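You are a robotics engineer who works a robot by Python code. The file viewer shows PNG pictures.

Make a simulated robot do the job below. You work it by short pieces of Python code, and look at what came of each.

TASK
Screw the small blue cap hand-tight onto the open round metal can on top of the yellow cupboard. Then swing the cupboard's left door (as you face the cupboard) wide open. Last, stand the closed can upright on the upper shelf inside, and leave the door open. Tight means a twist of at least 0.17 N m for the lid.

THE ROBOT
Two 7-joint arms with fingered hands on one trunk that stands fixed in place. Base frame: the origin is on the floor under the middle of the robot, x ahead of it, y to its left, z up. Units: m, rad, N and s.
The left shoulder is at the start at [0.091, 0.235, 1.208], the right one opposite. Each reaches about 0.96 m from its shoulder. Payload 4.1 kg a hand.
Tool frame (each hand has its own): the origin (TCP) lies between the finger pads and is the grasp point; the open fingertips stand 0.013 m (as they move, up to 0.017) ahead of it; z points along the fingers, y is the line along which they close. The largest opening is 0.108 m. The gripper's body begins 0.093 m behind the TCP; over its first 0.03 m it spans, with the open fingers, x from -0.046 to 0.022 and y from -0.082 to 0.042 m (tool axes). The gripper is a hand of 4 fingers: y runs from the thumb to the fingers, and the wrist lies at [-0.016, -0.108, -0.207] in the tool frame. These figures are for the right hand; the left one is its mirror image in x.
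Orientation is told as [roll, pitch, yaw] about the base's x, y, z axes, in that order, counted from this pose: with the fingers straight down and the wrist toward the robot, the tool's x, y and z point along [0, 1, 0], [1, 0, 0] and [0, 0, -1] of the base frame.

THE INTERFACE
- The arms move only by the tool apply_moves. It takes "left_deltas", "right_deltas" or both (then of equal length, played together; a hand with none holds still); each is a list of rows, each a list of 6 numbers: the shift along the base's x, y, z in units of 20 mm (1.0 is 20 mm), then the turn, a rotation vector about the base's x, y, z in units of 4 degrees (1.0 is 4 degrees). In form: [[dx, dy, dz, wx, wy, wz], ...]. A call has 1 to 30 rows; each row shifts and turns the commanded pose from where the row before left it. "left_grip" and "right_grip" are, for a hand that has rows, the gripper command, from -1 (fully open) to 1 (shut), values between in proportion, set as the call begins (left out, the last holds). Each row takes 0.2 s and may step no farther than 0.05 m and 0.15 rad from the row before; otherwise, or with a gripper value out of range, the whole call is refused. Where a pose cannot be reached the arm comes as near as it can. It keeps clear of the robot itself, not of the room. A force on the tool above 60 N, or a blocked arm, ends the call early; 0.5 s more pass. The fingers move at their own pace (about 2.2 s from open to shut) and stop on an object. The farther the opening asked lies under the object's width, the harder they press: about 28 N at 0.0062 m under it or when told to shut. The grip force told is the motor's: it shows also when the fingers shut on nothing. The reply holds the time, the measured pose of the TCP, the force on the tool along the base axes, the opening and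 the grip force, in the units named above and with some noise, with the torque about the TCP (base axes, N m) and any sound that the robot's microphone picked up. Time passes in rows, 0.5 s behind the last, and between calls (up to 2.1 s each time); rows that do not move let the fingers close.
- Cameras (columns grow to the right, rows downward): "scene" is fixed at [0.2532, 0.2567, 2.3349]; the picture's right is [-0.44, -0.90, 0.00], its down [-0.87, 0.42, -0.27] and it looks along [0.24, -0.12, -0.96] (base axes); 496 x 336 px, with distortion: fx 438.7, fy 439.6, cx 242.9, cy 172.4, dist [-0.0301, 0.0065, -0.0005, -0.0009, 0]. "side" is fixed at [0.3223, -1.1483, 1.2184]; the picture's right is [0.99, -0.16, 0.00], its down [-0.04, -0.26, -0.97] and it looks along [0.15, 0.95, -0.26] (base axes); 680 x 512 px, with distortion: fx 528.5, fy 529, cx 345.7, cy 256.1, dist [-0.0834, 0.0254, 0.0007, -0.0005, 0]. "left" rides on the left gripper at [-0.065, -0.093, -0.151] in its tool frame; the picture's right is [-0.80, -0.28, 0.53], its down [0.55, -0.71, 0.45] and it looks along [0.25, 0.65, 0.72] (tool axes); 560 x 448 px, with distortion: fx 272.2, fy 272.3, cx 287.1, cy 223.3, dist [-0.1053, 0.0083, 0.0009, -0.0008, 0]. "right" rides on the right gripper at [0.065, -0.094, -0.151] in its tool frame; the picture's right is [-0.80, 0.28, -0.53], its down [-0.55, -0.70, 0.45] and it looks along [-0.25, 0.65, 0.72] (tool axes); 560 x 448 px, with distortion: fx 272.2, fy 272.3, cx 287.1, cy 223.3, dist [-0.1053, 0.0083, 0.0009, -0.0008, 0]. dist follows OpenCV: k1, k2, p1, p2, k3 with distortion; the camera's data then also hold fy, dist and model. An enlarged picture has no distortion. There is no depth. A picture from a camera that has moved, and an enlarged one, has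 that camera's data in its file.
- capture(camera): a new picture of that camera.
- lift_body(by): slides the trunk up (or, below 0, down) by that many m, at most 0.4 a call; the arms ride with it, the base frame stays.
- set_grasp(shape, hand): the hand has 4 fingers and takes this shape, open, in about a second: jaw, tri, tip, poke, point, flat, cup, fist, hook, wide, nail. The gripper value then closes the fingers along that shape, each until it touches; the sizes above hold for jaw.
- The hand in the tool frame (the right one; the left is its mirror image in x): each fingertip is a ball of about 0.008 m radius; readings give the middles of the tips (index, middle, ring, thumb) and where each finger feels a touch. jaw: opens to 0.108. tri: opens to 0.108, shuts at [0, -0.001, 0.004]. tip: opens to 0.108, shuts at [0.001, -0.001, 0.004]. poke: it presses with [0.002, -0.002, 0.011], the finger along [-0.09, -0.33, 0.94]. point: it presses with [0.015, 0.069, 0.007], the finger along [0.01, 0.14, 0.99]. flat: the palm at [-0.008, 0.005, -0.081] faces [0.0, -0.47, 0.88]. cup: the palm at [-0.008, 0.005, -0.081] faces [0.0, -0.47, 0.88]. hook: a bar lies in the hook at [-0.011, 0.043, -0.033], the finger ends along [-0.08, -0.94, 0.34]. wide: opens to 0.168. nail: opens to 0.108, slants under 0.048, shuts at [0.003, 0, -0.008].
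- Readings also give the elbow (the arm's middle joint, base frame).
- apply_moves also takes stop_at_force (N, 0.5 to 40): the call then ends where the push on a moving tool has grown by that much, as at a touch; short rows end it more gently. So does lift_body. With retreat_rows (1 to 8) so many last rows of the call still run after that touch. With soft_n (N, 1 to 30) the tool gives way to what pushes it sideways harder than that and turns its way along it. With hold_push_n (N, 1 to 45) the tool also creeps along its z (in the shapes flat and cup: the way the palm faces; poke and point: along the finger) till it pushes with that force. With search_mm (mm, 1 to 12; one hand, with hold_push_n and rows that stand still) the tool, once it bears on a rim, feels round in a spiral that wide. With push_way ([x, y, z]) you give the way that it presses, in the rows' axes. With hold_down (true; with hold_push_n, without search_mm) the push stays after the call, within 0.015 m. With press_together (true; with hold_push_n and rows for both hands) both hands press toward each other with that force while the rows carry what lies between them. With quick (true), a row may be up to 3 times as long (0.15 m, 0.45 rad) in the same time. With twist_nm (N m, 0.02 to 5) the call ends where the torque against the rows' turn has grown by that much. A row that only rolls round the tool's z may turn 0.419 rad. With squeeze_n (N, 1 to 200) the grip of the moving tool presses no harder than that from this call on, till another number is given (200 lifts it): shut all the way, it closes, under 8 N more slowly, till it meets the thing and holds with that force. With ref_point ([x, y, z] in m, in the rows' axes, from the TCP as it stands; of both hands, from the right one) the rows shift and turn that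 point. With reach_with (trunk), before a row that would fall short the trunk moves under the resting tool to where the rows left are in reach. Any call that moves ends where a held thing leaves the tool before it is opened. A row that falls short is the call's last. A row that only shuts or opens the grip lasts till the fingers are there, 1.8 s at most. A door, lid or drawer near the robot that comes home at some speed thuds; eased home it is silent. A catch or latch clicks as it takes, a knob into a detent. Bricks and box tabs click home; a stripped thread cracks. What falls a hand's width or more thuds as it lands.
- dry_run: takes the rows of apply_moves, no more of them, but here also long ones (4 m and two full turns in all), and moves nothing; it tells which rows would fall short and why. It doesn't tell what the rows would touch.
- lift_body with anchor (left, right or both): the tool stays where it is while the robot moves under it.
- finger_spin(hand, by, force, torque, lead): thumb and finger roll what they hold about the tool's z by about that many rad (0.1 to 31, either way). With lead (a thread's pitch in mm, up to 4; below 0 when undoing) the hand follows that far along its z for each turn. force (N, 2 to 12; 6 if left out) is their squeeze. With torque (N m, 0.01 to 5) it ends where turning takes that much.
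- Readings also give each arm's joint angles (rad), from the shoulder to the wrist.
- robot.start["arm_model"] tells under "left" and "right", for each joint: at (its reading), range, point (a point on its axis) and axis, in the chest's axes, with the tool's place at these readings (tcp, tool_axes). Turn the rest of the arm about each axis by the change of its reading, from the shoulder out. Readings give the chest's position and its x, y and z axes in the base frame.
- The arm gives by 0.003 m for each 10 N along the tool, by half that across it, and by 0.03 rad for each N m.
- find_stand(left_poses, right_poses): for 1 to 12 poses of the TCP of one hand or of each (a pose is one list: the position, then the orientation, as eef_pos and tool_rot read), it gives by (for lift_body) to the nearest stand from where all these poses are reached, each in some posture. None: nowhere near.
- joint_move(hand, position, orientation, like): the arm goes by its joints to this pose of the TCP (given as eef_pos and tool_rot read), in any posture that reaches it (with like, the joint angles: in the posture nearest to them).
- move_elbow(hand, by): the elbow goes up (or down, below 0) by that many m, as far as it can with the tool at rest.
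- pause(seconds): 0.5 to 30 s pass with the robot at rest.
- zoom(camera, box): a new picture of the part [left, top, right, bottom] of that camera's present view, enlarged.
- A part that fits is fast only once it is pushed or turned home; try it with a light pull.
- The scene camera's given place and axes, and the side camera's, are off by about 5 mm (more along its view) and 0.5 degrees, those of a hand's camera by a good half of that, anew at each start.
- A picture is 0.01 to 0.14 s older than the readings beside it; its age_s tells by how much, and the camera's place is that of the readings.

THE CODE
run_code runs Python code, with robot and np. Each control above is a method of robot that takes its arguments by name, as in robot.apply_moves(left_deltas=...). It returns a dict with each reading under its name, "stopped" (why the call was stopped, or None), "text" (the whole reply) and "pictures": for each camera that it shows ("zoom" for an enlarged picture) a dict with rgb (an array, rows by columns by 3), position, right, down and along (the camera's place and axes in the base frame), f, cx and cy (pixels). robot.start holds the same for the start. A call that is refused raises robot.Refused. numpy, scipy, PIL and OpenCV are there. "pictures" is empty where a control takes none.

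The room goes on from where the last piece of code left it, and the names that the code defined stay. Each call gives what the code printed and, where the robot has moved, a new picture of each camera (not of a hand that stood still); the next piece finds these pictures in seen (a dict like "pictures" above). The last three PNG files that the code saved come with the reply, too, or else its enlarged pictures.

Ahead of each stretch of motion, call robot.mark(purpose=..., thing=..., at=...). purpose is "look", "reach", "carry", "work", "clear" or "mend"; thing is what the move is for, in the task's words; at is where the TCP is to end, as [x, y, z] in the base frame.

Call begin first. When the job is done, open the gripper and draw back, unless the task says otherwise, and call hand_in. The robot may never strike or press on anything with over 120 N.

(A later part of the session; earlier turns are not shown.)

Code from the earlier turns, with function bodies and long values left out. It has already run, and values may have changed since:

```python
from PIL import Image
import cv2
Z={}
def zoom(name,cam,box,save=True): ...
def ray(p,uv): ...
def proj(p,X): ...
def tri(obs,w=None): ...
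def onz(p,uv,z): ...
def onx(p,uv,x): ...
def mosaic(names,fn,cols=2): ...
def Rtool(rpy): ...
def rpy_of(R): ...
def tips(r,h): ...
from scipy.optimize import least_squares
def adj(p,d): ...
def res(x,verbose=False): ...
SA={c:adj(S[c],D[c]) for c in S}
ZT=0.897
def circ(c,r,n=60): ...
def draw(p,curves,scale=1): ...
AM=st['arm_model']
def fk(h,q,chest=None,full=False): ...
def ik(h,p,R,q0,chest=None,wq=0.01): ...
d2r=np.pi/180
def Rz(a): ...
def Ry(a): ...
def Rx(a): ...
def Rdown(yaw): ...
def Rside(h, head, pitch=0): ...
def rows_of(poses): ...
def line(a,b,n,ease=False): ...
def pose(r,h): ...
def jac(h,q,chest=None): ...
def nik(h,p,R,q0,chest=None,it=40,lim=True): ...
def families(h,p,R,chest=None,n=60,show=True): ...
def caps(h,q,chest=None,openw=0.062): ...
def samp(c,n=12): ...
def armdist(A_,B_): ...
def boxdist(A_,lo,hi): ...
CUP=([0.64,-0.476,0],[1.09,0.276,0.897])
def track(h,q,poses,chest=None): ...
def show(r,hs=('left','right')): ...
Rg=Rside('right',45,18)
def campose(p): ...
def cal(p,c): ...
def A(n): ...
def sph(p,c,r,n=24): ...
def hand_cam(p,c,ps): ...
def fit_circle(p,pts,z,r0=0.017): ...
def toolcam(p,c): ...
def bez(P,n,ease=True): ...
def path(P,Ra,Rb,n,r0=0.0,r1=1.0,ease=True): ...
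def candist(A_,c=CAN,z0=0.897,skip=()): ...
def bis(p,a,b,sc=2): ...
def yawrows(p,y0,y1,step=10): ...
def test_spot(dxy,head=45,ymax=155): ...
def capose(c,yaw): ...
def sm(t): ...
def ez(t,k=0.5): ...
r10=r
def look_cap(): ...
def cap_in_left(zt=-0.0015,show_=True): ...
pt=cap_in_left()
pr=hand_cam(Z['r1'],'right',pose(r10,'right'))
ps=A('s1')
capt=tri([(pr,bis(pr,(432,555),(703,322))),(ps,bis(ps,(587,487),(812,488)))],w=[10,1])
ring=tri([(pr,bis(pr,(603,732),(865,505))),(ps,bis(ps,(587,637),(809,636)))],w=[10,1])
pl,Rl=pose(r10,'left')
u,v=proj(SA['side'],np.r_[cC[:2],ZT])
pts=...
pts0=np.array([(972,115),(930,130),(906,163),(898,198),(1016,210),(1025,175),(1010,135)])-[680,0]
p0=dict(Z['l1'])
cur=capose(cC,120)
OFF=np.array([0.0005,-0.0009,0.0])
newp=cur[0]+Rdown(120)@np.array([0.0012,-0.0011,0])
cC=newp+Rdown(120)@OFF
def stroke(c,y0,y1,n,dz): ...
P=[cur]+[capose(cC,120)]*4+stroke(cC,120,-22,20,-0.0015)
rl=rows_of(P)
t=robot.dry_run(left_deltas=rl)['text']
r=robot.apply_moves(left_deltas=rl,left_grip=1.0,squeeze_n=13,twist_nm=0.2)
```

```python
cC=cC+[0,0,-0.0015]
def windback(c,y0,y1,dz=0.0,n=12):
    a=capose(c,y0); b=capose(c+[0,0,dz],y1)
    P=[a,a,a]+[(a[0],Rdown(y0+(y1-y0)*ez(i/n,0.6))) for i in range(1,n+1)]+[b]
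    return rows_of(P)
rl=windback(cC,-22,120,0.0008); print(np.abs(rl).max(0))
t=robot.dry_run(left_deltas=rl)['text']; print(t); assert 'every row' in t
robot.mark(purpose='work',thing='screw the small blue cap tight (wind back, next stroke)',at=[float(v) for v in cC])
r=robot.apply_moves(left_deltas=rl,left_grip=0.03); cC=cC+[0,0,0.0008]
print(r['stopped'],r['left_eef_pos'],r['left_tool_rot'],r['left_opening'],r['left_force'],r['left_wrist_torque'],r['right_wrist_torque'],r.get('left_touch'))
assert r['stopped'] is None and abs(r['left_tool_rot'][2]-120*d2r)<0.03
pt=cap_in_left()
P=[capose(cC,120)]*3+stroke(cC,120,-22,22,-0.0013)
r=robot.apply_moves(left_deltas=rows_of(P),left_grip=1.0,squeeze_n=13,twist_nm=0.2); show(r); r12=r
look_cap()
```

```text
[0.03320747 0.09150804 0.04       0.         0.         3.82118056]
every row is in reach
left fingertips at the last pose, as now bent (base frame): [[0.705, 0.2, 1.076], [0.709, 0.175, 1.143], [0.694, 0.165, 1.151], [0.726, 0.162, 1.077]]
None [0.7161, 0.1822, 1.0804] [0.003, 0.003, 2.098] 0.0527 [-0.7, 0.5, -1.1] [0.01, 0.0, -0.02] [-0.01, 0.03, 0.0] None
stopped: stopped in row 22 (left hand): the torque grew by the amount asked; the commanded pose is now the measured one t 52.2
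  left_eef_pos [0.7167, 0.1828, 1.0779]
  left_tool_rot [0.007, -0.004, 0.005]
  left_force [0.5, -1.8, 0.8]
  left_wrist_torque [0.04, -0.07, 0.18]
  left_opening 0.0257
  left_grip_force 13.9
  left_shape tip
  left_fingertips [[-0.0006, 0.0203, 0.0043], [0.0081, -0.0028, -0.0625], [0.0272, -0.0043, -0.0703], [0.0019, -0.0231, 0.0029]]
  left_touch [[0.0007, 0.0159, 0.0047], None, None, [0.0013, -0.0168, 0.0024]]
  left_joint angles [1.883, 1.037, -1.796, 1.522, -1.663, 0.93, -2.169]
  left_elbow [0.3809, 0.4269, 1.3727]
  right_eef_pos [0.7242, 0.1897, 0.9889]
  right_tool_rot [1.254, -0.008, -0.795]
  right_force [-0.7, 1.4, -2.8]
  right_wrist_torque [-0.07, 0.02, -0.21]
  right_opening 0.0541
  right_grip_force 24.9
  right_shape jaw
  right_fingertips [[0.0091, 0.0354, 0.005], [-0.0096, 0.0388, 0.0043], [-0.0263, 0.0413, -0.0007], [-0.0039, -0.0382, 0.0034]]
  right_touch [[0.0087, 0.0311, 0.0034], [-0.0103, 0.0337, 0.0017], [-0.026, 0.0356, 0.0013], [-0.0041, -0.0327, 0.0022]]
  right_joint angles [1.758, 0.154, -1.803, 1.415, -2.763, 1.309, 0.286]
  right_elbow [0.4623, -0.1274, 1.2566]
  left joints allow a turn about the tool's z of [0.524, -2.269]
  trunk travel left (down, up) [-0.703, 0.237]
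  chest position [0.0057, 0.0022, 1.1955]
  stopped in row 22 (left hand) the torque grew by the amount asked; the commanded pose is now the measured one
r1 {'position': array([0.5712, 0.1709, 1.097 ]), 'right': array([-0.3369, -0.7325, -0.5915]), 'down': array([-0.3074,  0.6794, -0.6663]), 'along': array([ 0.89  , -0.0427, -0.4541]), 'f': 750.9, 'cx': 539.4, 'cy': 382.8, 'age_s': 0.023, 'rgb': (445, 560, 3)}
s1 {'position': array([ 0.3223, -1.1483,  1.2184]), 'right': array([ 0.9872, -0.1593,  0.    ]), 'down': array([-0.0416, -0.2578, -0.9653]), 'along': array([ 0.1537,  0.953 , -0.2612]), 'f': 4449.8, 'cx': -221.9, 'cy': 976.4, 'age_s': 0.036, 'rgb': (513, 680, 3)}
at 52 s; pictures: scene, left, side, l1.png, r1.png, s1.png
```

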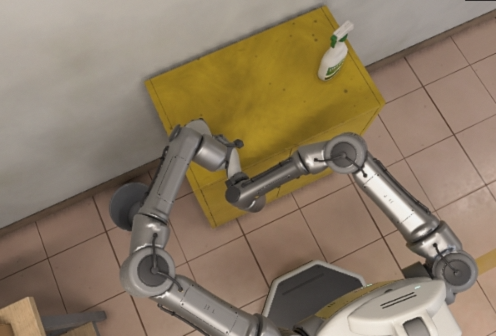

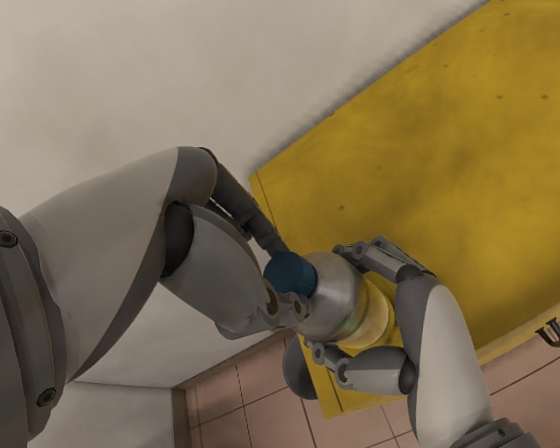

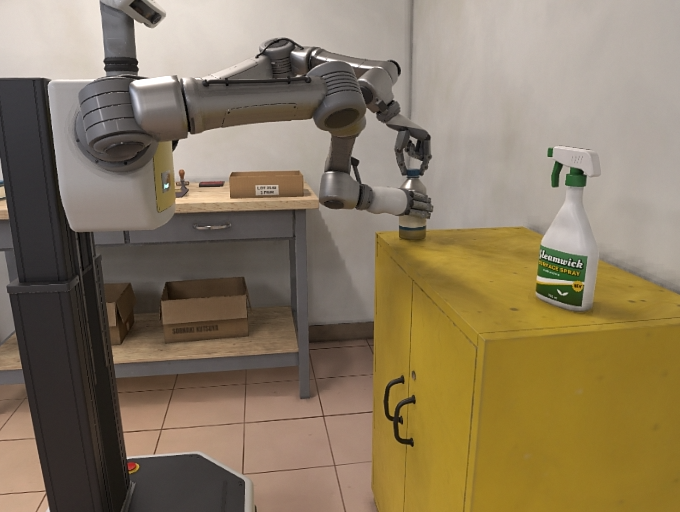

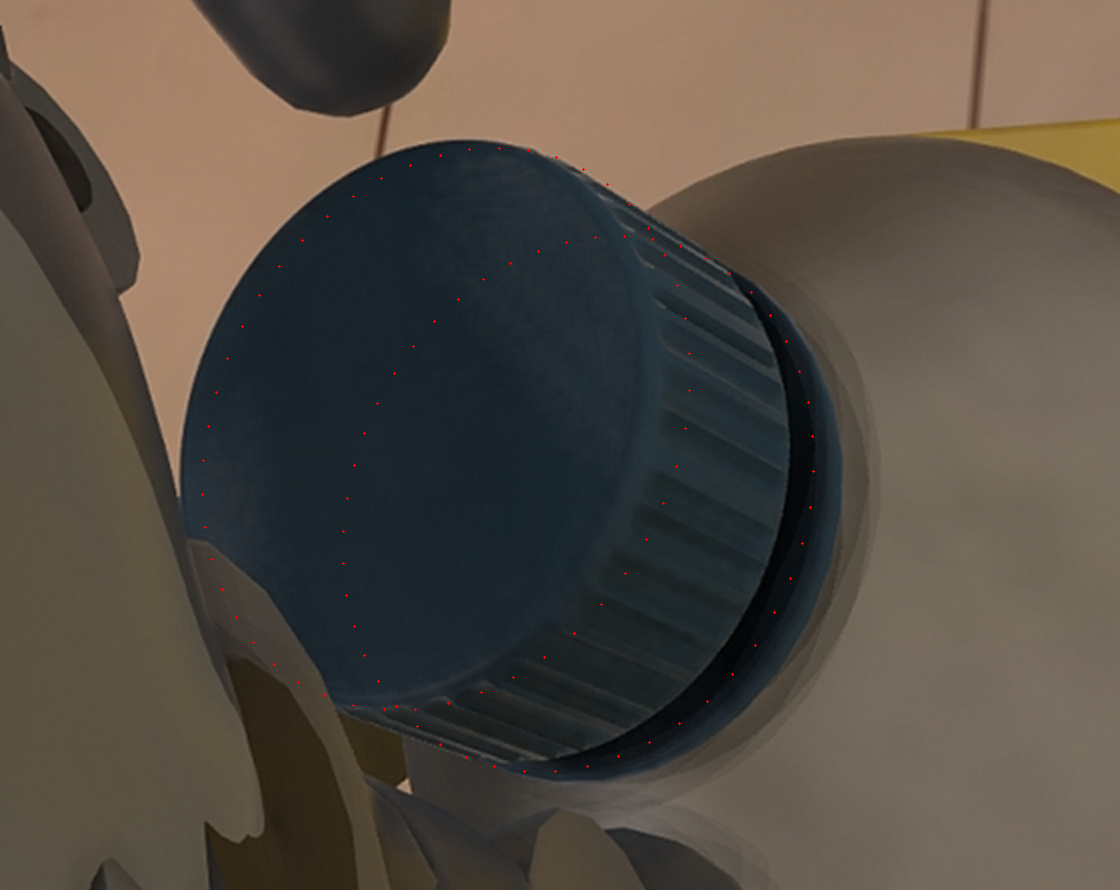

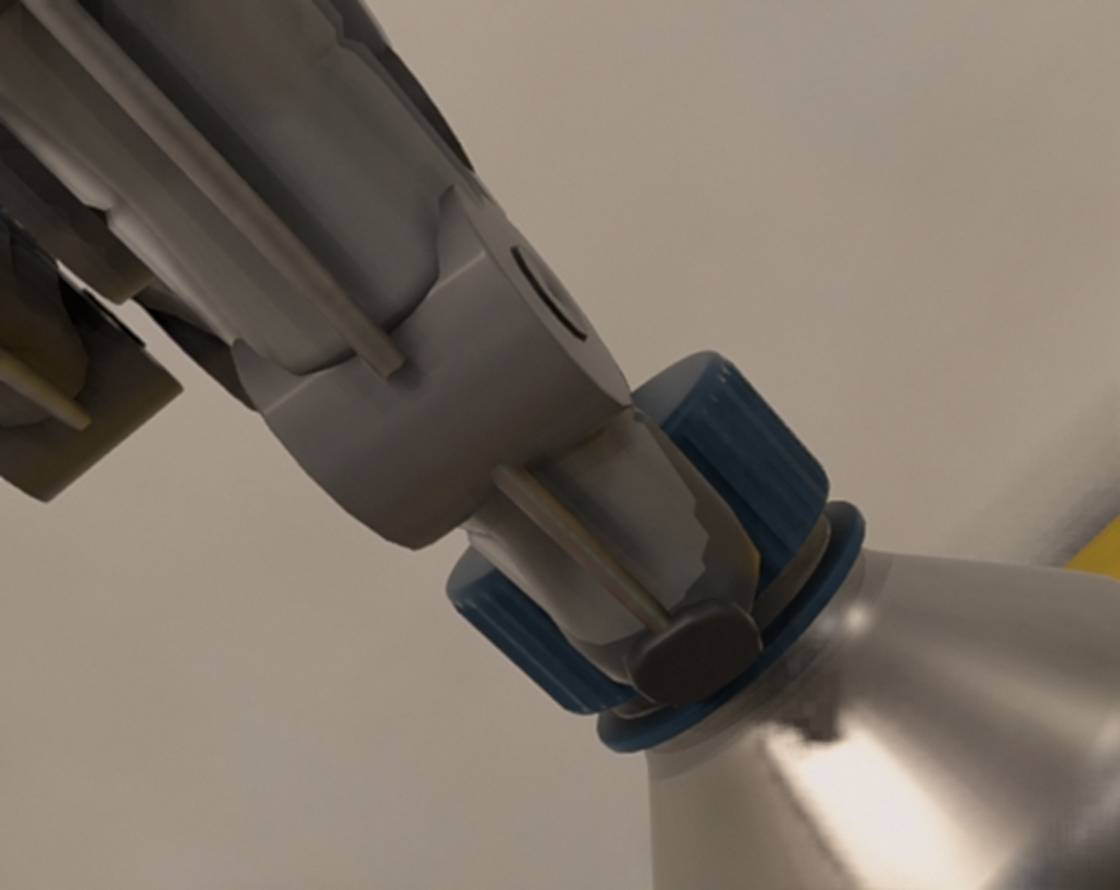

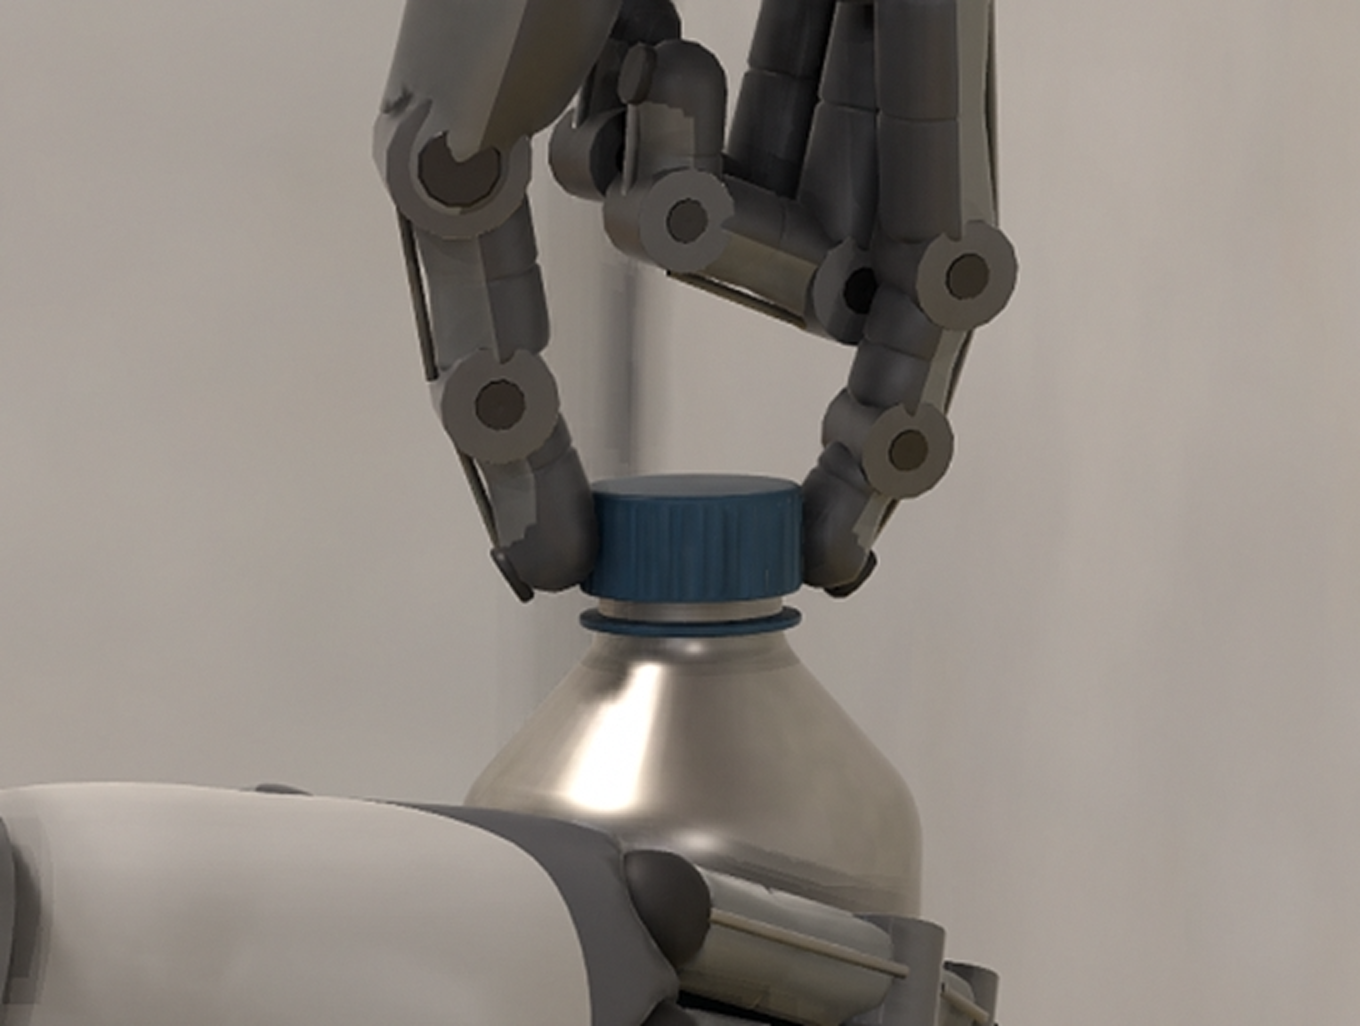

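```python
robot.mark(purpose='work',thing='snug the small blue cap hand-tight',at=[0.717,0.183,1.078])
r=robot.apply_moves(left_deltas=[[0,0,0,0,0,-0.35]]*15,left_grip=1.0,squeeze_n=18,twist_nm=0.11); show(r); r13=r
look_cap()
```

```text
stopped: stopped in row 4 (left hand): the torque grew by the amount asked; the commanded pose is now the measured one t 53.9
  left_eef_pos [0.7164, 0.1825, 1.0776]
  left_tool_rot [0.005, -0.005, -0.065]
  left_force [0.2, -0.4, 0.8]
  left_wrist_torque [-0.02, -0.04, 0.25]
  left_opening 0.026
  left_grip_force 18.0
  left_shape tip
  left_fingertips [[-0.001, 0.0198, 0.0043], [0.0081, -0.0028, -0.0625], [0.0272, -0.0043, -0.0703], [0.0011, -0.0225, 0.0032]]
  left_touch [[-0.0007, 0.0167, 0.0049], None, None, [0.001, -0.0166, 0.0031]]
  left_joint angles [1.864, 1.052, -1.778, 1.522, -1.641, 0.897, -2.26]
  left_elbow [0.3783, 0.4349, 1.3711]
  right_eef_pos [0.7239, 0.1898, 0.9888]
  right_tool_rot [1.255, -0.006, -0.799]
  right_force [-0.3, 0.2, -4.4]
  right_wrist_torque [-0.07, 0.01, -0.26]
  right_opening 0.0537
  right_grip_force 24.6
  right_shape jaw
  right_fingertips [[0.0091, 0.0354, 0.005], [-0.0096, 0.0388, 0.0043], [-0.0263, 0.0413, -0.0007], [-0.0047, -0.0379, 0.0019]]
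  right_touch [[0.0084, 0.0318, 0.0035], [-0.0095, 0.0336, 0.0019], [-0.0271, 0.0359, 0.0007], [-0.0046, -0.0328, 0.0022]]
  right_joint angles [1.758, 0.154, -1.801, 1.415, -2.761, 1.311, 0.288]
  right_elbow [0.4594, -0.1291, 1.2555]
  left joints allow a turn about the tool's z of [0.349, -2.269]
  trunk travel left (down, up) [-0.703, 0.237]
  chest position [0.0057, 0.0024, 1.1955]
  stopped in row 4 (left hand) the torque grew by the amount asked; the commanded pose is now the measured one
r1 {'position': array([0.5711, 0.171 , 1.0972]), 'right': array([-0.339 , -0.7309, -0.5923]), 'down': array([-0.3074,  0.6812, -0.6645]), 'along': array([ 0.8892, -0.0432, -0.4557]), 'f': 750.9, 'cx': 539.4, 'cy': 382.8, 'age_s': 0.034, 'rgb': (445, 560, 3)}
s1 {'position': array([ 0.3223, -1.1483,  1.2184]), 'right': array([ 0.9872, -0.1593,  0.    ]), 'down': array([-0.0416, -0.2578, -0.9653]), 'along': array([ 0.1537,  0.953 , -0.2612]), 'f': 4449.8, 'cx': -221.9, 'cy': 976.4, 'age_s': 0.047, 'rgb': (513, 680, 3)}
at 54 s; pictures: scene, left, side, r1.png, s1.png
```

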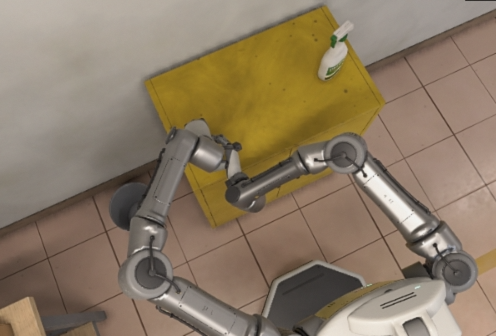

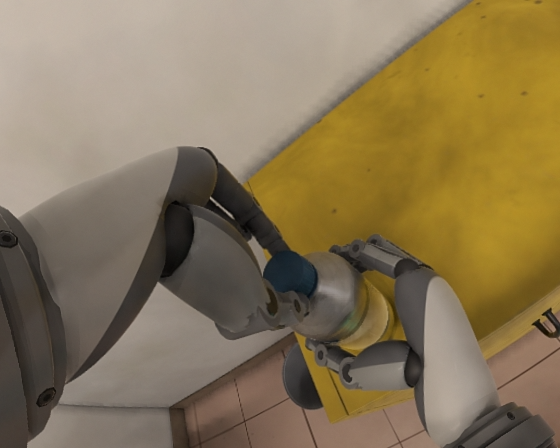

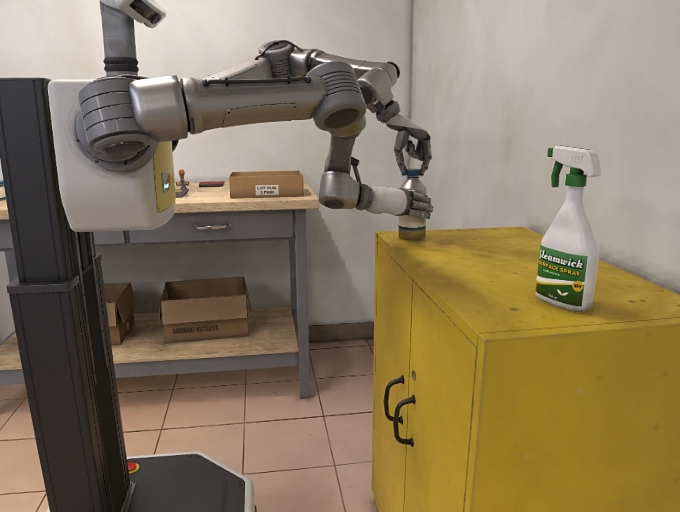

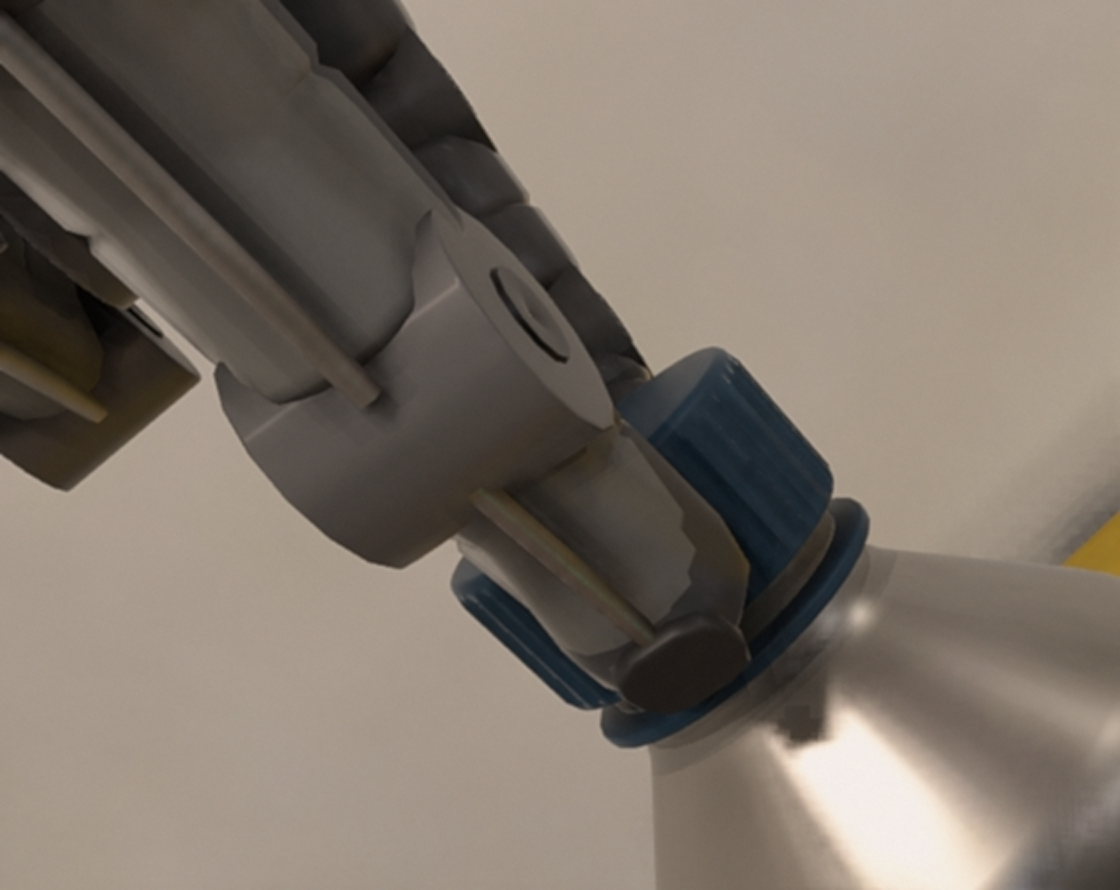

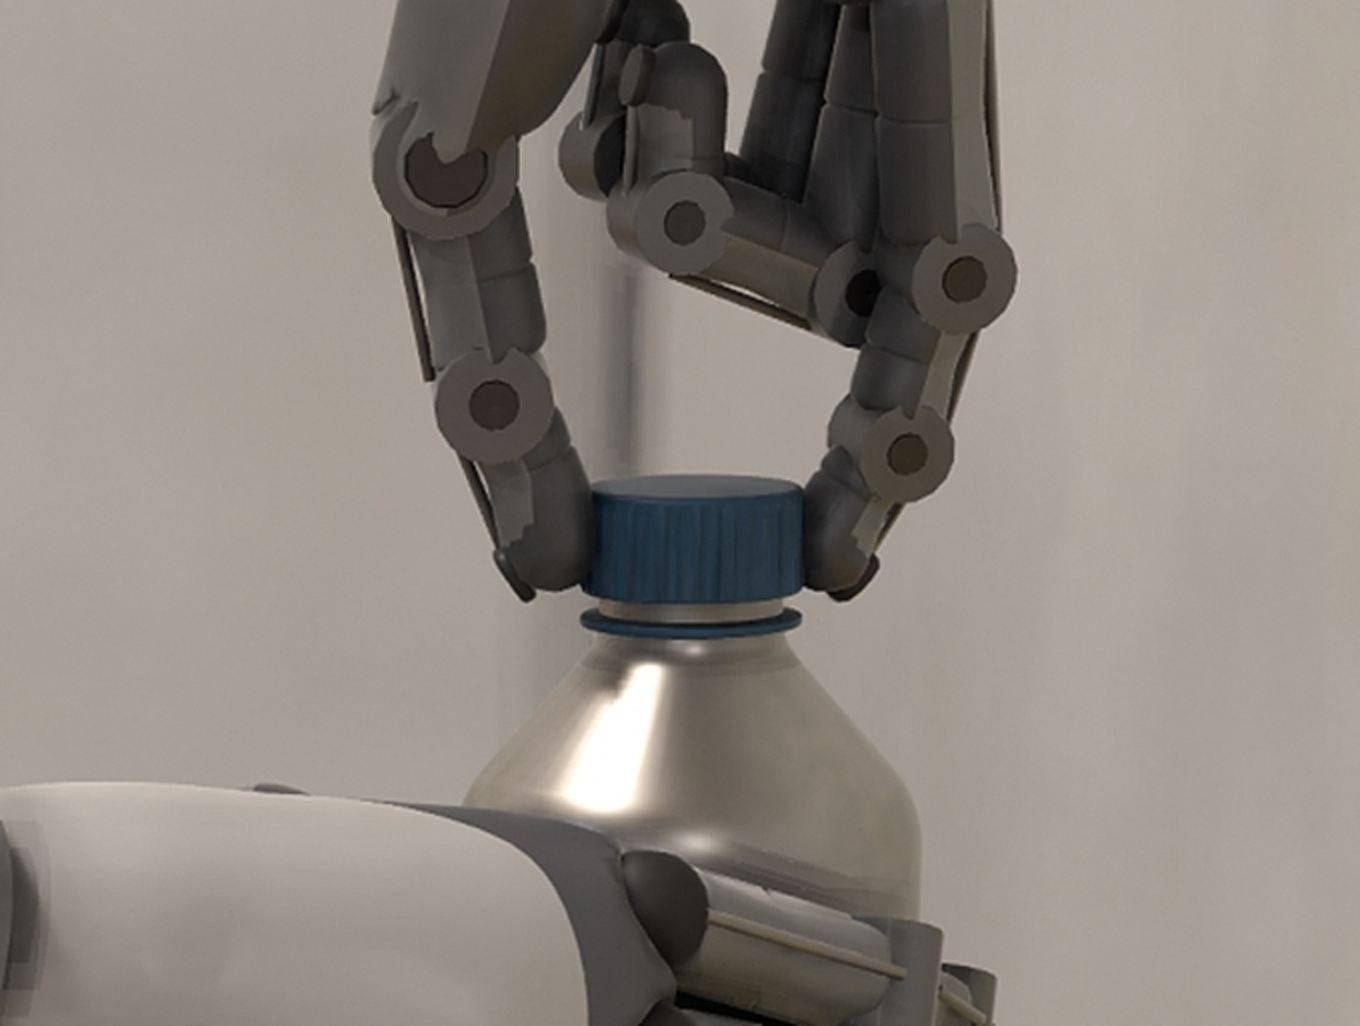

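```python
HINGE=np.array([0.64,0.25]); BAR=np.array([0.598,-0.054]); ZH=0.556
def doorpose(th,a0=-25,a1=35,pit=15,thmax=100,deep=0.006):
    b=np.r_[HINGE+Rz(-th)[:2,:2]@(BAR-HINGE),ZH]; psi=-th+a0+(a1-a0)*th/thmax
    return (b+deep*np.r_[np.cos(psi*d2r),np.sin(psi*d2r),0],Rside('left',psi,pit))
lo,hi=np.array(AM['left']['range']).T
def margin(q): return np.minimum(q-lo,hi-q).min(-1)
for low in (0.15,0.25,0.35):
    ch=1.195-low
    for pit in (10,30):
        P=[doorpose(t,pit=pit) for t in range(0,101,10)]
        out=families('left',*P[0],chest=ch,n=40,show=False); best={}
        for q,el in out:
            qs,e=track('left',q,P,ch); key=(q[5]>0,q[4]+q[6]>0)
            sc=margin(qs).mean()-50*e
            if key not in best or sc>best[key][0]: best[key]=(sc,qs,e,el)
        for k,(sc,qs,e,el) in best.items():
            print(low,pit,k,round(sc,2),round(e,3),qs[0].round(2),qs[-1].round(2),el.round(2),fk('left',qs[-1],ch,True)[2][3].round(2))
```

```text
0.15 10 (np.False_, np.False_) 0.42 0.0 [ 0.4   0.03 -1.25  0.98 -1.12 -1.32 -2.79] [ 0.28  1.21 -1.67  1.44 -1.88 -1.2  -1.83] [0.23 0.21 0.69] [0.14 0.58 0.89]
0.15 10 (np.True_, np.True_) 0.53 0.0 [ 0.4   0.06 -1.08  1.37  2.07  1.35 -0.06] [ 0.14  1.25 -1.55  1.85  1.34  1.09  0.92] [0.23 0.22 0.7 ] [0.11 0.59 0.9 ]
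0.15 10 (np.True_, np.False_) -30.62 0.613 [ 1.28 -0.26 -2.43  1.06 -2.68  1.64  0.96] [ 0.89 -0.4  -2.57  2.51 -2.86  2.01  1.95] [0.38 0.05 0.89] [0.29 0.05 0.79]
0.15 30 (np.False_, np.True_) -16.58 0.332 [ 0.41  0.05 -1.2   1.22 -0.79 -1.39  3.  ] [ 0.5   1.38 -1.9   1.7  -1.63 -0.98  3.  ] [0.24 0.22 0.7 ] [0.17 0.6  0.97]
0.15 30 (np.False_, np.False_) 0.12 0.0 [ 0.69  0.15 -1.61  1.29 -0.38 -1.6  -3.  ] [ 0.74  1.24 -2.33  1.69 -1.46 -1.22 -2.22] [0.32 0.24 0.75] [0.23 0.58 0.95]
0.15 30 (np.True_, np.True_) 0.36 0.0 [ 0.41  0.07 -0.96  1.52  2.38  1.42 -0.52] [-0.01  1.38 -1.24  2.11  1.74  0.72  0.39] [0.24 0.23 0.7 ] [0.08 0.61 0.94]
0.15 30 (np.True_, np.False_) -19.34 0.388 [ 1.45 -0.18 -2.31  1.23 -2.47  1.46  0.7 ] [ 1.12 -0.15 -2.57  2.38 -2.86  2.01  1.61] [0.42 0.06 0.95] [0.38 0.11 0.84]
0.25 10 (np.False_, np.False_) 0.23 0.0 [ 0.66  0.19 -1.54  1.4  -0.71 -1.66 -2.9 ] [ 0.69  1.37 -2.2   1.76 -1.69 -1.36 -1.95] [0.32 0.25 0.64] [0.2  0.6  0.88]
0.25 10 (np.True_, np.True_) 0.2 0.0 [ 0.7   0.22 -1.31  1.68  2.43  1.72 -0.1 ] [ 0.67  1.42 -2.18  2.17  1.5   1.31  0.81] [0.33 0.26 0.66] [0.19 0.6  0.9 ]
0.25 10 (np.True_, np.False_) -29.7 0.594 [ 1.45 -0.05 -2.14  1.45 -2.79  1.84  0.83] [ 0.81 -0.4  -2.57  2.45 -2.25  2.01  2.6 ] [0.44 0.1  0.86] [0.27 0.05 0.67]
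0.25 30 (np.False_, np.True_) 0.27 0.0 [ 0.03 -0.34 -0.6   1.44 -1.28 -1.01  2.41] [-0.73  0.88 -0.16  2.05 -0.58  0.13  2.39] [0.11 0.09 0.59] [-0.14  0.51  0.76]
0.25 30 (np.False_, np.False_) 0.03 0.0 [ 0.91  0.24 -1.68  1.63 -0.17 -1.83 -3.  ] [ 1.03  1.43 -2.57  1.97 -1.48 -1.2  -2.27] [0.38 0.25 0.71] [0.23 0.59 0.95]
0.25 30 (np.True_, np.True_) 0.09 0.0 [ 0.03 -0.29 -0.5   1.82  2.13  1.07 -1.15] [-0.7   1.21 -0.05  2.23  2.86  0.04 -0.7 ] [0.11 0.11 0.58] [-0.07  0.58  0.85]
0.25 30 (np.True_, np.False_) -22.49 0.452 [ 1.63 -0.02 -2.12  1.52 -2.46  1.59  0.65] [ 1.14 -0.3  -2.57  2.51 -2.86  2.01  1.73] [0.45 0.09 0.93] [0.36 0.06 0.74]
0.35 10 (np.False_, np.True_) -0.04 0.003 [ 0.28 -0.03 -0.93  1.59 -1.16 -1.29  2.8 ] [-0.71  0.54  0.21  2.05 -0.95  0.6   2.95] [0.19 0.2  0.48] [-0.16  0.42  0.59]
0.35 10 (np.False_, np.False_) 0.05 0.0 [ 0.85  0.26 -1.56  1.69 -0.54 -1.86 -3.  ] [ 1.1   1.56 -2.57  2.01 -1.71 -1.34 -1.96] [0.37 0.27 0.6 ] [0.2  0.6  0.88]
0.35 10 (np.True_, np.True_) -2.14 0.044 [-0.1  -0.4  -0.48  1.95  1.97  0.75 -1.03] [-0.83  1.03  0.24  2.27  2.86 -0.25 -0.48] [0.07 0.08 0.5 ] [-0.13  0.55  0.73]
0.35 10 (np.True_, np.False_) -29.09 0.582 [ 1.6   0.09 -1.98  1.71 -2.76  1.94  0.74] [ 0.7  -0.4  -2.57  2.51 -1.67  2.01  3.  ] [0.46 0.13 0.83] [0.24 0.06 0.55]
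0.35 30 (np.False_, np.True_) -1.5 0.03 [ 0.77  0.2  -1.32  1.78 -0.39 -1.9   2.84] [-0.85  1.04  0.08  2.22 -0.97  0.12  3.  ] [0.35 0.25 0.58] [-0.14  0.55  0.73]
0.35 30 (np.False_, np.False_) -3.46 0.069 [ 1.1   0.3  -1.65  1.88  0.02 -2.   -3.  ] [ 1.28  1.82 -2.56  2.19 -1.64 -0.85 -2.23] [0.43 0.26 0.68] [0.12 0.61 0.94]
0.35 30 (np.True_, np.True_) -9.02 0.18 [ 0.88  0.26 -1.09  1.93  2.85  1.96 -0.53] [ 1.36  1.89 -2.57  2.51  1.86  0.79  0.42] [0.39 0.26 0.62] [0.1  0.61 0.95]
0.35 30 (np.True_, np.False_) -26.39 0.529 [ 1.69  0.18 -1.88  1.74 -2.49  1.74  0.48] [ 0.9  -0.4  -2.57  2.51 -2.09  2.01  2.59] [0.47 0.15 0.88] [0.29 0.05 0.59]
at 54 s; pictures: none, as the robot has not moved
```

```python
LOW=0.16; ch0=1.1955; ch1=ch0-LOW
qLn=np.array(r13['left_joint angles']); qRn=np.array(r13['right_joint angles'])
Ln=pose(r13,'left'); Rn=(np.array([0.7242,0.1897,0.9889]),Rg)
Rw=(np.array([0.72,0.075,1.014]),Rg)
qs,e=track('right',qRn,line(Rn,Rw,5),ch0); qRw0=qs[-1]
qRw=qRw0
for c in np.linspace(ch0,ch1,6): qRw,e=nik('right',*Rw,qRw,c)
CRw=caps('right',qRw,ch1,0.04); print('right waiting',qRw.round(2),fk('right',qRw,ch1,True)[2][[3,5]].round(2))
G=doorpose(0,pit=10); PRE=(G[0]-0.07*G[1][:,2],G[1])
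qG,e=nik('left',*G,np.array([0.45,0.05,-1.3,1.05,-1.05,-1.38,-2.79]),ch1); qP,e=nik('left',*PRE,qG,ch1); print(qG.round(2),qP.round(2))
def hp(R): 
    z=R[:,2]; a=R@np.array([0,0.602,0.799]); return np.round([np.arctan2(a[1],a[0])/d2r,np.arcsin(a[2])/d2r])
V1=(np.array([0.56,0.26,1.10]),Rdown(-20))
qs,e=track('left',qLn,line(Ln,V1,6),ch0); qV=qs[-1]; print('V1',qV.round(2),e)
for t in np.linspace(0,1,11):
    q=qV+(qP-qV)*t; p,R=fk('left',q,ch1); C=caps('left',q,ch1,0.04)
    print(round(t,1),p.round(3),hp(R),q[5].round(2),boxdist(C,*CUP),armdist(C,CRw))
```

```text
right waiting [ 2.04  0.6  -1.78  1.77 -2.54  1.19  0.19] [[ 0.43 -0.26  1.25]
 [ 0.5   0.01  1.06]]
[ 0.44  0.05 -1.31  1.03 -1.04 -1.37 -2.8 ] [ 0.32  0.17 -1.34  1.28 -1.1  -1.46 -2.89]
V1 [ 1.87  1.53 -1.76  1.97 -1.52  0.83 -2.62] 8.425875670602395e-06
0.0 [0.56 0.26 0.94] [-20. -53.] 0.83 (np.float64(0.036), 'f3') (np.float64(0.138), 'cam-wr')
0.1 [0.588 0.193 0.901] [-36. -48.] 0.6 (np.float64(-0.014), 'f3') (np.float64(0.082), 'f1-thumb')
0.2 [0.607 0.125 0.862] [-47. -41.] 0.37 (np.float64(-0.018), 'f3') (np.float64(0.054), 'f1-thumb')
0.3 [0.617 0.061 0.826] [-53. -31.] 0.14 (np.float64(-0.018), 'f1') (np.float64(0.069), 'palm-thumb')
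0.4 [0.623 0.006 0.796] [-55. -21.] -0.09 (np.float64(-0.025), 'palm') (np.float64(0.101), 'cam-wr')
0.5 [ 0.626 -0.036  0.768] [-52. -11.] -0.32 (np.float64(-0.021), 'palm') (np.float64(0.13), 'cam-wr')
0.6 [ 0.627 -0.062  0.739] [-45.  -3.] -0.55 (np.float64(-0.018), 'f1') (np.float64(0.169), 'cam-wr')
0.7 [ 0.624 -0.072  0.707] [-34.   2.] -0.78 (np.float64(-0.018), 'f1') (np.float64(0.213), 'cam-wr')
0.8 [ 0.613 -0.067  0.666] [-20.   3.] -1.0 (np.float64(-0.018), 'f1') (np.float64(0.257), 'cam-wr')
0.9 [ 0.587 -0.05   0.619] [-4. -1.] -1.23 (np.float64(0.005), 'f1') (np.float64(0.301), 'cam-wr')
1.0 [ 0.541 -0.027  0.568] [12. -8.] -1.46 (np.float64(0.059), 'f1') (np.float64(0.342), 'cam-wr')
at 54 s; pictures: none, as the robot has not moved
```

```python
def boxd(C,lo_,hi_):
    out=[]
    for k,a in C.items():
        P=samp(a,4); q_=np.maximum(np.array(lo_)-P,P-np.array(hi_))
        out.append((np.linalg.norm(np.maximum(q_,0),axis=1)+np.minimum(q_.max(1),0)).min()-a[2])
    return np.array(out)
def qpath(x,n):
    t=np.linspace(0,1,n+1)[:,None]; a=x[:7]; b=x[7:14]
    return (1-t)**3*qV+3*t*(1-t)**2*a+3*t*t*(1-t)*b+t**3*qP
V1=(np.array([0.54,0.26,1.10]),Rdown(-20))
qs,e=track('left',qLn,line(Ln,V1,6),ch0); qV=qs[-1]
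def cost(x):
    Q=qpath(x,10); F=[fk('left',q,ch1) for q in Q]; P=np.array([f[0] for f in F])
    r=list(np.diff(P,axis=0).ravel()*6)+list(np.diff(Q,axis=0).ravel()*0.5)
    for q in Q[1:-1]:
        r+=list(np.maximum(0,0.075-boxd(caps('left',q,ch1,0.035),*CUP))*40)
        r+=list(np.maximum(0,0.12-np.minimum(q-lo,hi-q))*5)
    return np.array(r)
s=least_squares(cost,np.r_[qV+(qP-qV)/3,qV+2*(qP-qV)/3],max_nfev=25)
Q=qpath(s.x,20)
for q in Q[::2]:
    p,R,pts,_=fk('left',q,ch1,True); C=caps('left',q,ch1,0.04)
    print(p.round(3),hp(R),q.round(2),pts[3].round(2),boxdist(C,*CUP)[0],armdist(C,CRw)[0])
def way(Q,ch,a,b):
    F=[fk('left',q,ch) for q in Q]; return [a]+F[1:-1]+[b]
V1b=(V1[0]-[0,0,LOW],V1[1])
WAY=way(qpath(s.x,16),ch1,V1b,PRE)
up=lambda P:[(p+[0,0,LOW],R) for p,R in P]
Lp=[Ln,(Ln[0]+[0,0,0.04],Ln[1])]+up(WAY)+up([doorpose(t,pit=10) for t in (0,15,30,45,60,75,90,100)])
Rp=[Rn,Rn,Rw]+up([Rw])*(len(Lp)-3)
print(len(Lp),robot.dry_run(left_deltas=rows_of(Lp),right_deltas=rows_of(Rp))['text'])
```

```text
[0.54 0.26 0.94] [-20. -53.] [ 1.89  1.56 -1.77  2.04 -1.54  0.84 -2.59] [0.23 0.56 1.21] 0.05 0.145
[0.505 0.231 0.904] [-37. -51.] [ 1.69  1.61 -1.68  2.12 -1.47  0.67 -2.62] [0.22 0.57 1.18] 0.069 0.161
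[0.492 0.201 0.868] [-47. -44.] [ 1.48  1.6  -1.62  2.15 -1.44  0.45 -2.65] [0.22 0.58 1.15] 0.08 0.162
[0.493 0.17  0.83 ] [-52. -35.] [ 1.27  1.53 -1.58  2.13 -1.45  0.19 -2.68] [0.24 0.58 1.11] 0.078 0.169
[0.499 0.139 0.789] [-53. -25.] [ 1.07  1.42 -1.56  2.08 -1.47 -0.09 -2.71] [0.26 0.58 1.05] 0.075 0.189
[0.504 0.108 0.748] [-50. -14.] [ 0.88  1.26 -1.55  1.99 -1.5  -0.38 -2.73] [0.28 0.57 0.98] 0.07 0.22
[0.506 0.079 0.708] [-43.  -4.] [ 0.71  1.07 -1.53  1.88 -1.5  -0.66 -2.75] [0.28 0.54 0.9 ] 0.07 0.256
[0.507 0.052 0.671] [-32.   4.] [ 0.56  0.86 -1.51  1.75 -1.48 -0.93 -2.78] [0.26 0.49 0.82] 0.072 0.293
[0.511 0.026 0.638] [-18.   7.] [ 0.44  0.64 -1.48  1.6  -1.42 -1.16 -2.81] [0.24 0.43 0.75] 0.074 0.327
[0.523 0.    0.606] [-2.  3.] [ 0.36  0.4  -1.42  1.44 -1.3  -1.34 -2.84] [0.22 0.35 0.7 ] 0.072 0.347
[ 0.541 -0.027  0.568] [12. -8.] [ 0.32  0.17 -1.34  1.28 -1.1  -1.46 -2.89] [0.2  0.26 0.67] 0.059 0.342
27 every row is in reach
left fingertips at the last pose, as now bent (base frame): [[0.37, 0.343, 0.717], [0.32, 0.394, 0.718], [0.315, 0.404, 0.702], [0.331, 0.326, 0.714]]
right fingertips at the last pose, as now bent (base frame): [[0.75, 0.055, 1.182], [0.748, 0.048, 1.165], [0.743, 0.04, 1.149], [0.694, 0.103, 1.17]]
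at 54 s; pictures: scene, side
```

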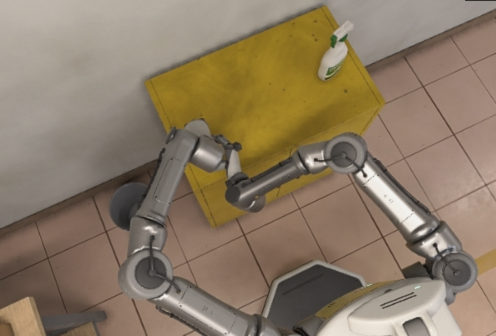

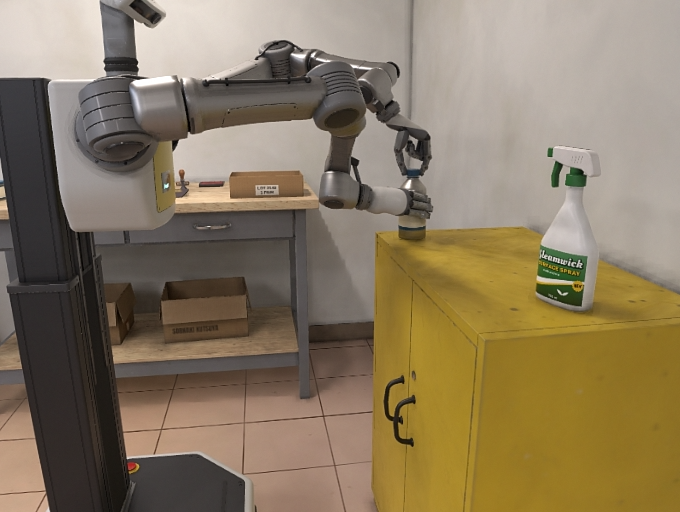

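```python
PL=path([Ln[0],Ln[0]+[0,0.0,0.06],[0.68,0.27,1.14],V1[0]],Ln[1],V1[1],9,0.2,1.0)
PR=path([Rn[0],Rn[0]+[0,0,0.03],Rw[0]+[0,0.05,0],Rw[0]],Rg,Rg,7)
PL=[PL[0]]*3+PL; PR=[PR[0]]*5+PR
qa,ea=track('left',qLn,PL,ch0); qb,eb=track('right',qRn,PR,ch0)
for i in range(len(PL)):
    a,b=caps('left',qa[i],ch0,0.04),caps('right',qb[i],ch0,0.04)
    print(i,PL[i][0].round(3),PR[i][0].round(3),armdist(a,b))
rl,rr=rows_of(PL),rows_of(PR)
t=robot.dry_run(left_deltas=rl,right_deltas=rr)['text']; print(t); assert 'every row' in t
assert min(armdist(caps('left',a,ch0,0.04),caps('right',b,ch0,0.04))[0] for a,b in zip(qa,qb))>0.025
robot.mark(purpose='clear',thing='small blue cap (let go); the other hand lifts the closed can',at=[float(v) for v in V1[0]])
r=robot.apply_moves(left_deltas=rl,right_deltas=rr,left_grip=-0.15); show(r); r14=r
zoom('r1','right',[130,110,330,270])
```

```text
0 [0.716 0.182 1.078] [0.724 0.19  0.989] (np.float64(0.038), 'f1-f1')
1 [0.716 0.182 1.078] [0.724 0.19  0.989] (np.float64(0.038), 'f1-f1')
2 [0.716 0.182 1.078] [0.724 0.19  0.989] (np.float64(0.038), 'f1-f1')
3 [0.716 0.182 1.078] [0.724 0.19  0.989] (np.float64(0.038), 'f1-f1')
4 [0.716 0.184 1.092] [0.724 0.19  0.989] (np.float64(0.052), 'f1-f1')
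5 [0.709 0.195 1.111] [0.724 0.19  0.989] (np.float64(0.072), 'f1-f1')
6 [0.693 0.215 1.124] [0.724 0.186 0.999] (np.float64(0.075), 'thumb-cam')
7 [0.667 0.235 1.127] [0.723 0.172 1.009] (np.float64(0.083), 'thumb-cam')
8 [0.636 0.249 1.123] [0.722 0.15  1.013] (np.float64(0.095), 'f1-thumb')
9 [0.604 0.257 1.117] [0.721 0.126 1.014] (np.float64(0.112), 'f1-thumb')
10 [0.576 0.26  1.11 ] [0.72  0.104 1.014] (np.float64(0.127), 'f1-wr')
11 [0.554 0.261 1.104] [0.72  0.086 1.014] (np.float64(0.131), 'f1-wr')
12 [0.54 0.26 1.1 ] [0.72  0.075 1.014] (np.float64(0.134), 'f1-wr')
every row is in reach
left fingertips at the last pose, as now bent (base frame): [[0.558, 0.251, 1.096], [0.54, 0.269, 1.163], [0.545, 0.286, 1.171], [0.519, 0.268, 1.097]]
right fingertips at the last pose, as now bent (base frame): [[0.75, 0.055, 1.022], [0.748, 0.048, 1.005], [0.743, 0.04, 0.989], [0.694, 0.103, 1.01]]
stopped: None t 58.1
  left_eef_pos [0.541, 0.2596, 1.0992]
  left_tool_rot [0.002, -0.002, -0.353]
  left_force [0.9, 0.0, 0.8]
  left_wrist_torque [-0.01, 0.01, 0.02]
  left_opening 0.0664
  left_grip_force 0.1
  left_shape tip
  left_fingertips [[0.0003, 0.0392, 0.0049], [0.0098, -0.0042, -0.0511], [0.0266, -0.0079, -0.06], [0.0038, -0.0382, 0.0032]]
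  left_joint angles [1.868, 1.569, -1.721, 2.056, -1.56, 0.862, -2.571]
  left_elbow [0.2278, 0.56, 1.3615]
  right_eef_pos [0.7205, 0.076, 1.0167]
  right_tool_rot [1.257, -0.004, -0.801]
  right_force [-0.9, -0.3, -3.4]
  right_wrist_torque [0.0, 0.0, 0.01]
  right_opening 0.0535
  right_grip_force 25.0
  right_shape jaw
  right_fingertips [[0.0091, 0.0354, 0.005], [-0.0096, 0.0388, 0.0043], [-0.0263, 0.0413, -0.0007], [-0.0047, -0.0379, 0.0019]]
  right_touch [[0.0081, 0.0315, 0.0031], [-0.01, 0.0345, 0.0019], [-0.0264, 0.035, 0.0006], [-0.0042, -0.0324, 0.0024]]
  right_joint angles [1.84, 0.407, -1.927, 1.74, -2.793, 1.319, 0.431]
  right_elbow [0.4651, -0.2165, 1.3134]
  left joints allow a turn about the tool's z of [0.175, -5.934]
  right joints allow a turn about the tool's z of [5.061, -0.524]
  trunk travel left (down, up) [-0.703, 0.237]
  chest position [0.0064, 0.0026, 1.1956]
r1 {'position': array([0.5662, 0.0547, 1.1217]), 'right': array([-0.3402, -0.7307, -0.592 ]), 'down': array([-0.3077,  0.6813, -0.6642]), 'along': array([ 0.8886, -0.0438, -0.4566]), 'f': 718.8, 'cx': 441.8, 'cy': 317.5, 'age_s': 0.036, 'rgb': (445, 560, 3)}
at 58 s; pictures: scene, right, left, side, r1.png
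```

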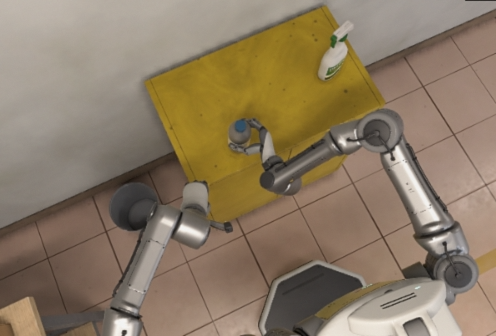

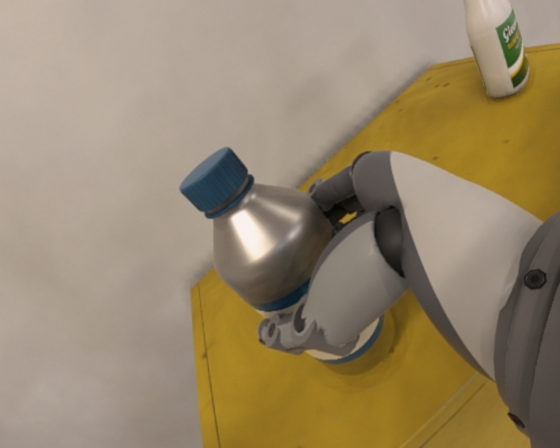

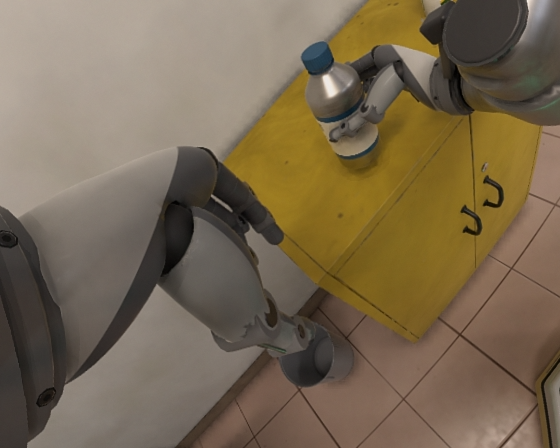

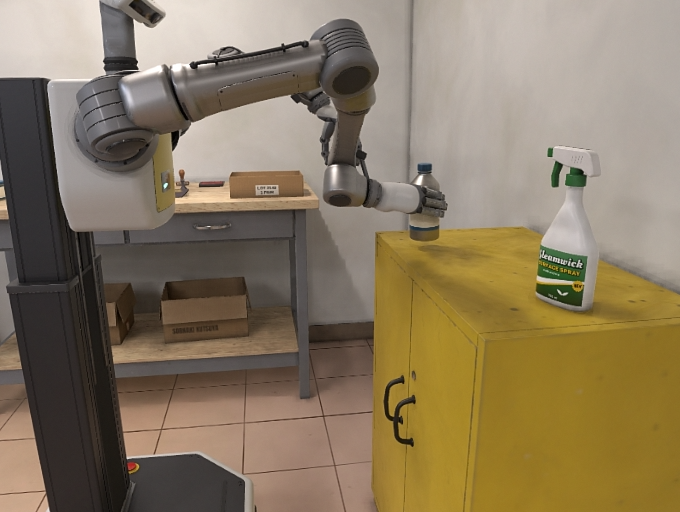

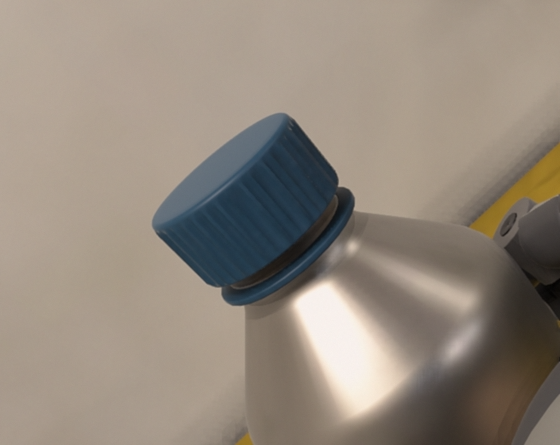

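```python
robot.mark(purpose='reach',thing="handle of the cupboard's left door",at=[0.603,-0.056,0.556])
r=robot.set_grasp(shape='jaw',hand='left'); print(r['stopped'],r['left_opening'])
r=robot.lift_body(by=-LOW,anchor='right'); show(r); r15=r
Ls=pose(r15,'left')
WAY=way(qpath(s.x,22),ch1,Ls,PRE)
rl=rows_of(WAY); print(np.abs(rl).max(0),max(np.linalg.norm(x[3:]) for x in rl)*4*d2r)
print(robot.dry_run(left_deltas=rows_of(WAY+[doorpose(t,pit=10) for t in (0,15,30,45,60,75,90,100)]))['text'])
```

```text
None 0.1042
stopped: None t 62.1
  left_eef_pos [0.5419, 0.258, 0.9388]
  left_tool_rot [0.004, 0.003, -0.352]
  left_force [-0.3, -0.5, -0.2]
  left_wrist_torque [-0.04, 0.02, -0.03]
  left_opening 0.1056
  left_grip_force 0.0
  left_shape jaw
  left_fingertips [[-0.0077, 0.0624, 0.004], [0.0101, 0.0614, 0.0045], [0.0267, 0.0618, -0.0003], [0.0066, -0.0609, 0.002]]
  left_joint angles [1.873, 1.566, -1.735, 2.053, -1.562, 0.855, -2.571]
  left_elbow [0.2319, 0.5595, 1.2053]
  right_eef_pos [0.72, 0.0745, 1.0155]
  right_tool_rot [1.257, -0.004, -0.801]
  right_force [0.3, 0.6, -3.1]
  right_wrist_torque [0.02, 0.03, 0.0]
  right_opening 0.0535
  right_grip_force 25.1
  right_shape jaw
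  right_fingertips [[0.0091, 0.0354, 0.005], [-0.01, 0.039, 0.003], [-0.0263, 0.0413, -0.0007], [-0.0047, -0.0379, 0.0019]]
  right_touch [[0.0088, 0.0309, 0.0033], [-0.0097, 0.034, 0.0028], [-0.027, 0.0375, 0.0003], [-0.0043, -0.0332, 0.0023]]
  right_joint angles [2.098, 0.576, -1.841, 1.782, -2.522, 1.192, 0.246]
  right_elbow [0.416, -0.246, 1.2667]
  trunk travel left (down, up) [-0.543, 0.397]
  chest position [0.0044, 0.0016, 1.0378]
[1.04716196 0.70794148 0.94765887 1.36491081 1.3960803  1.73029096] 0.15565852333078428
every row is in reach
left fingertips at the last pose, as now bent (base frame): [[0.408, 0.361, 0.564], [0.406, 0.363, 0.546], [0.404, 0.37, 0.53], [0.295, 0.313, 0.549]]
at 62 s; pictures: scene, left, side
```

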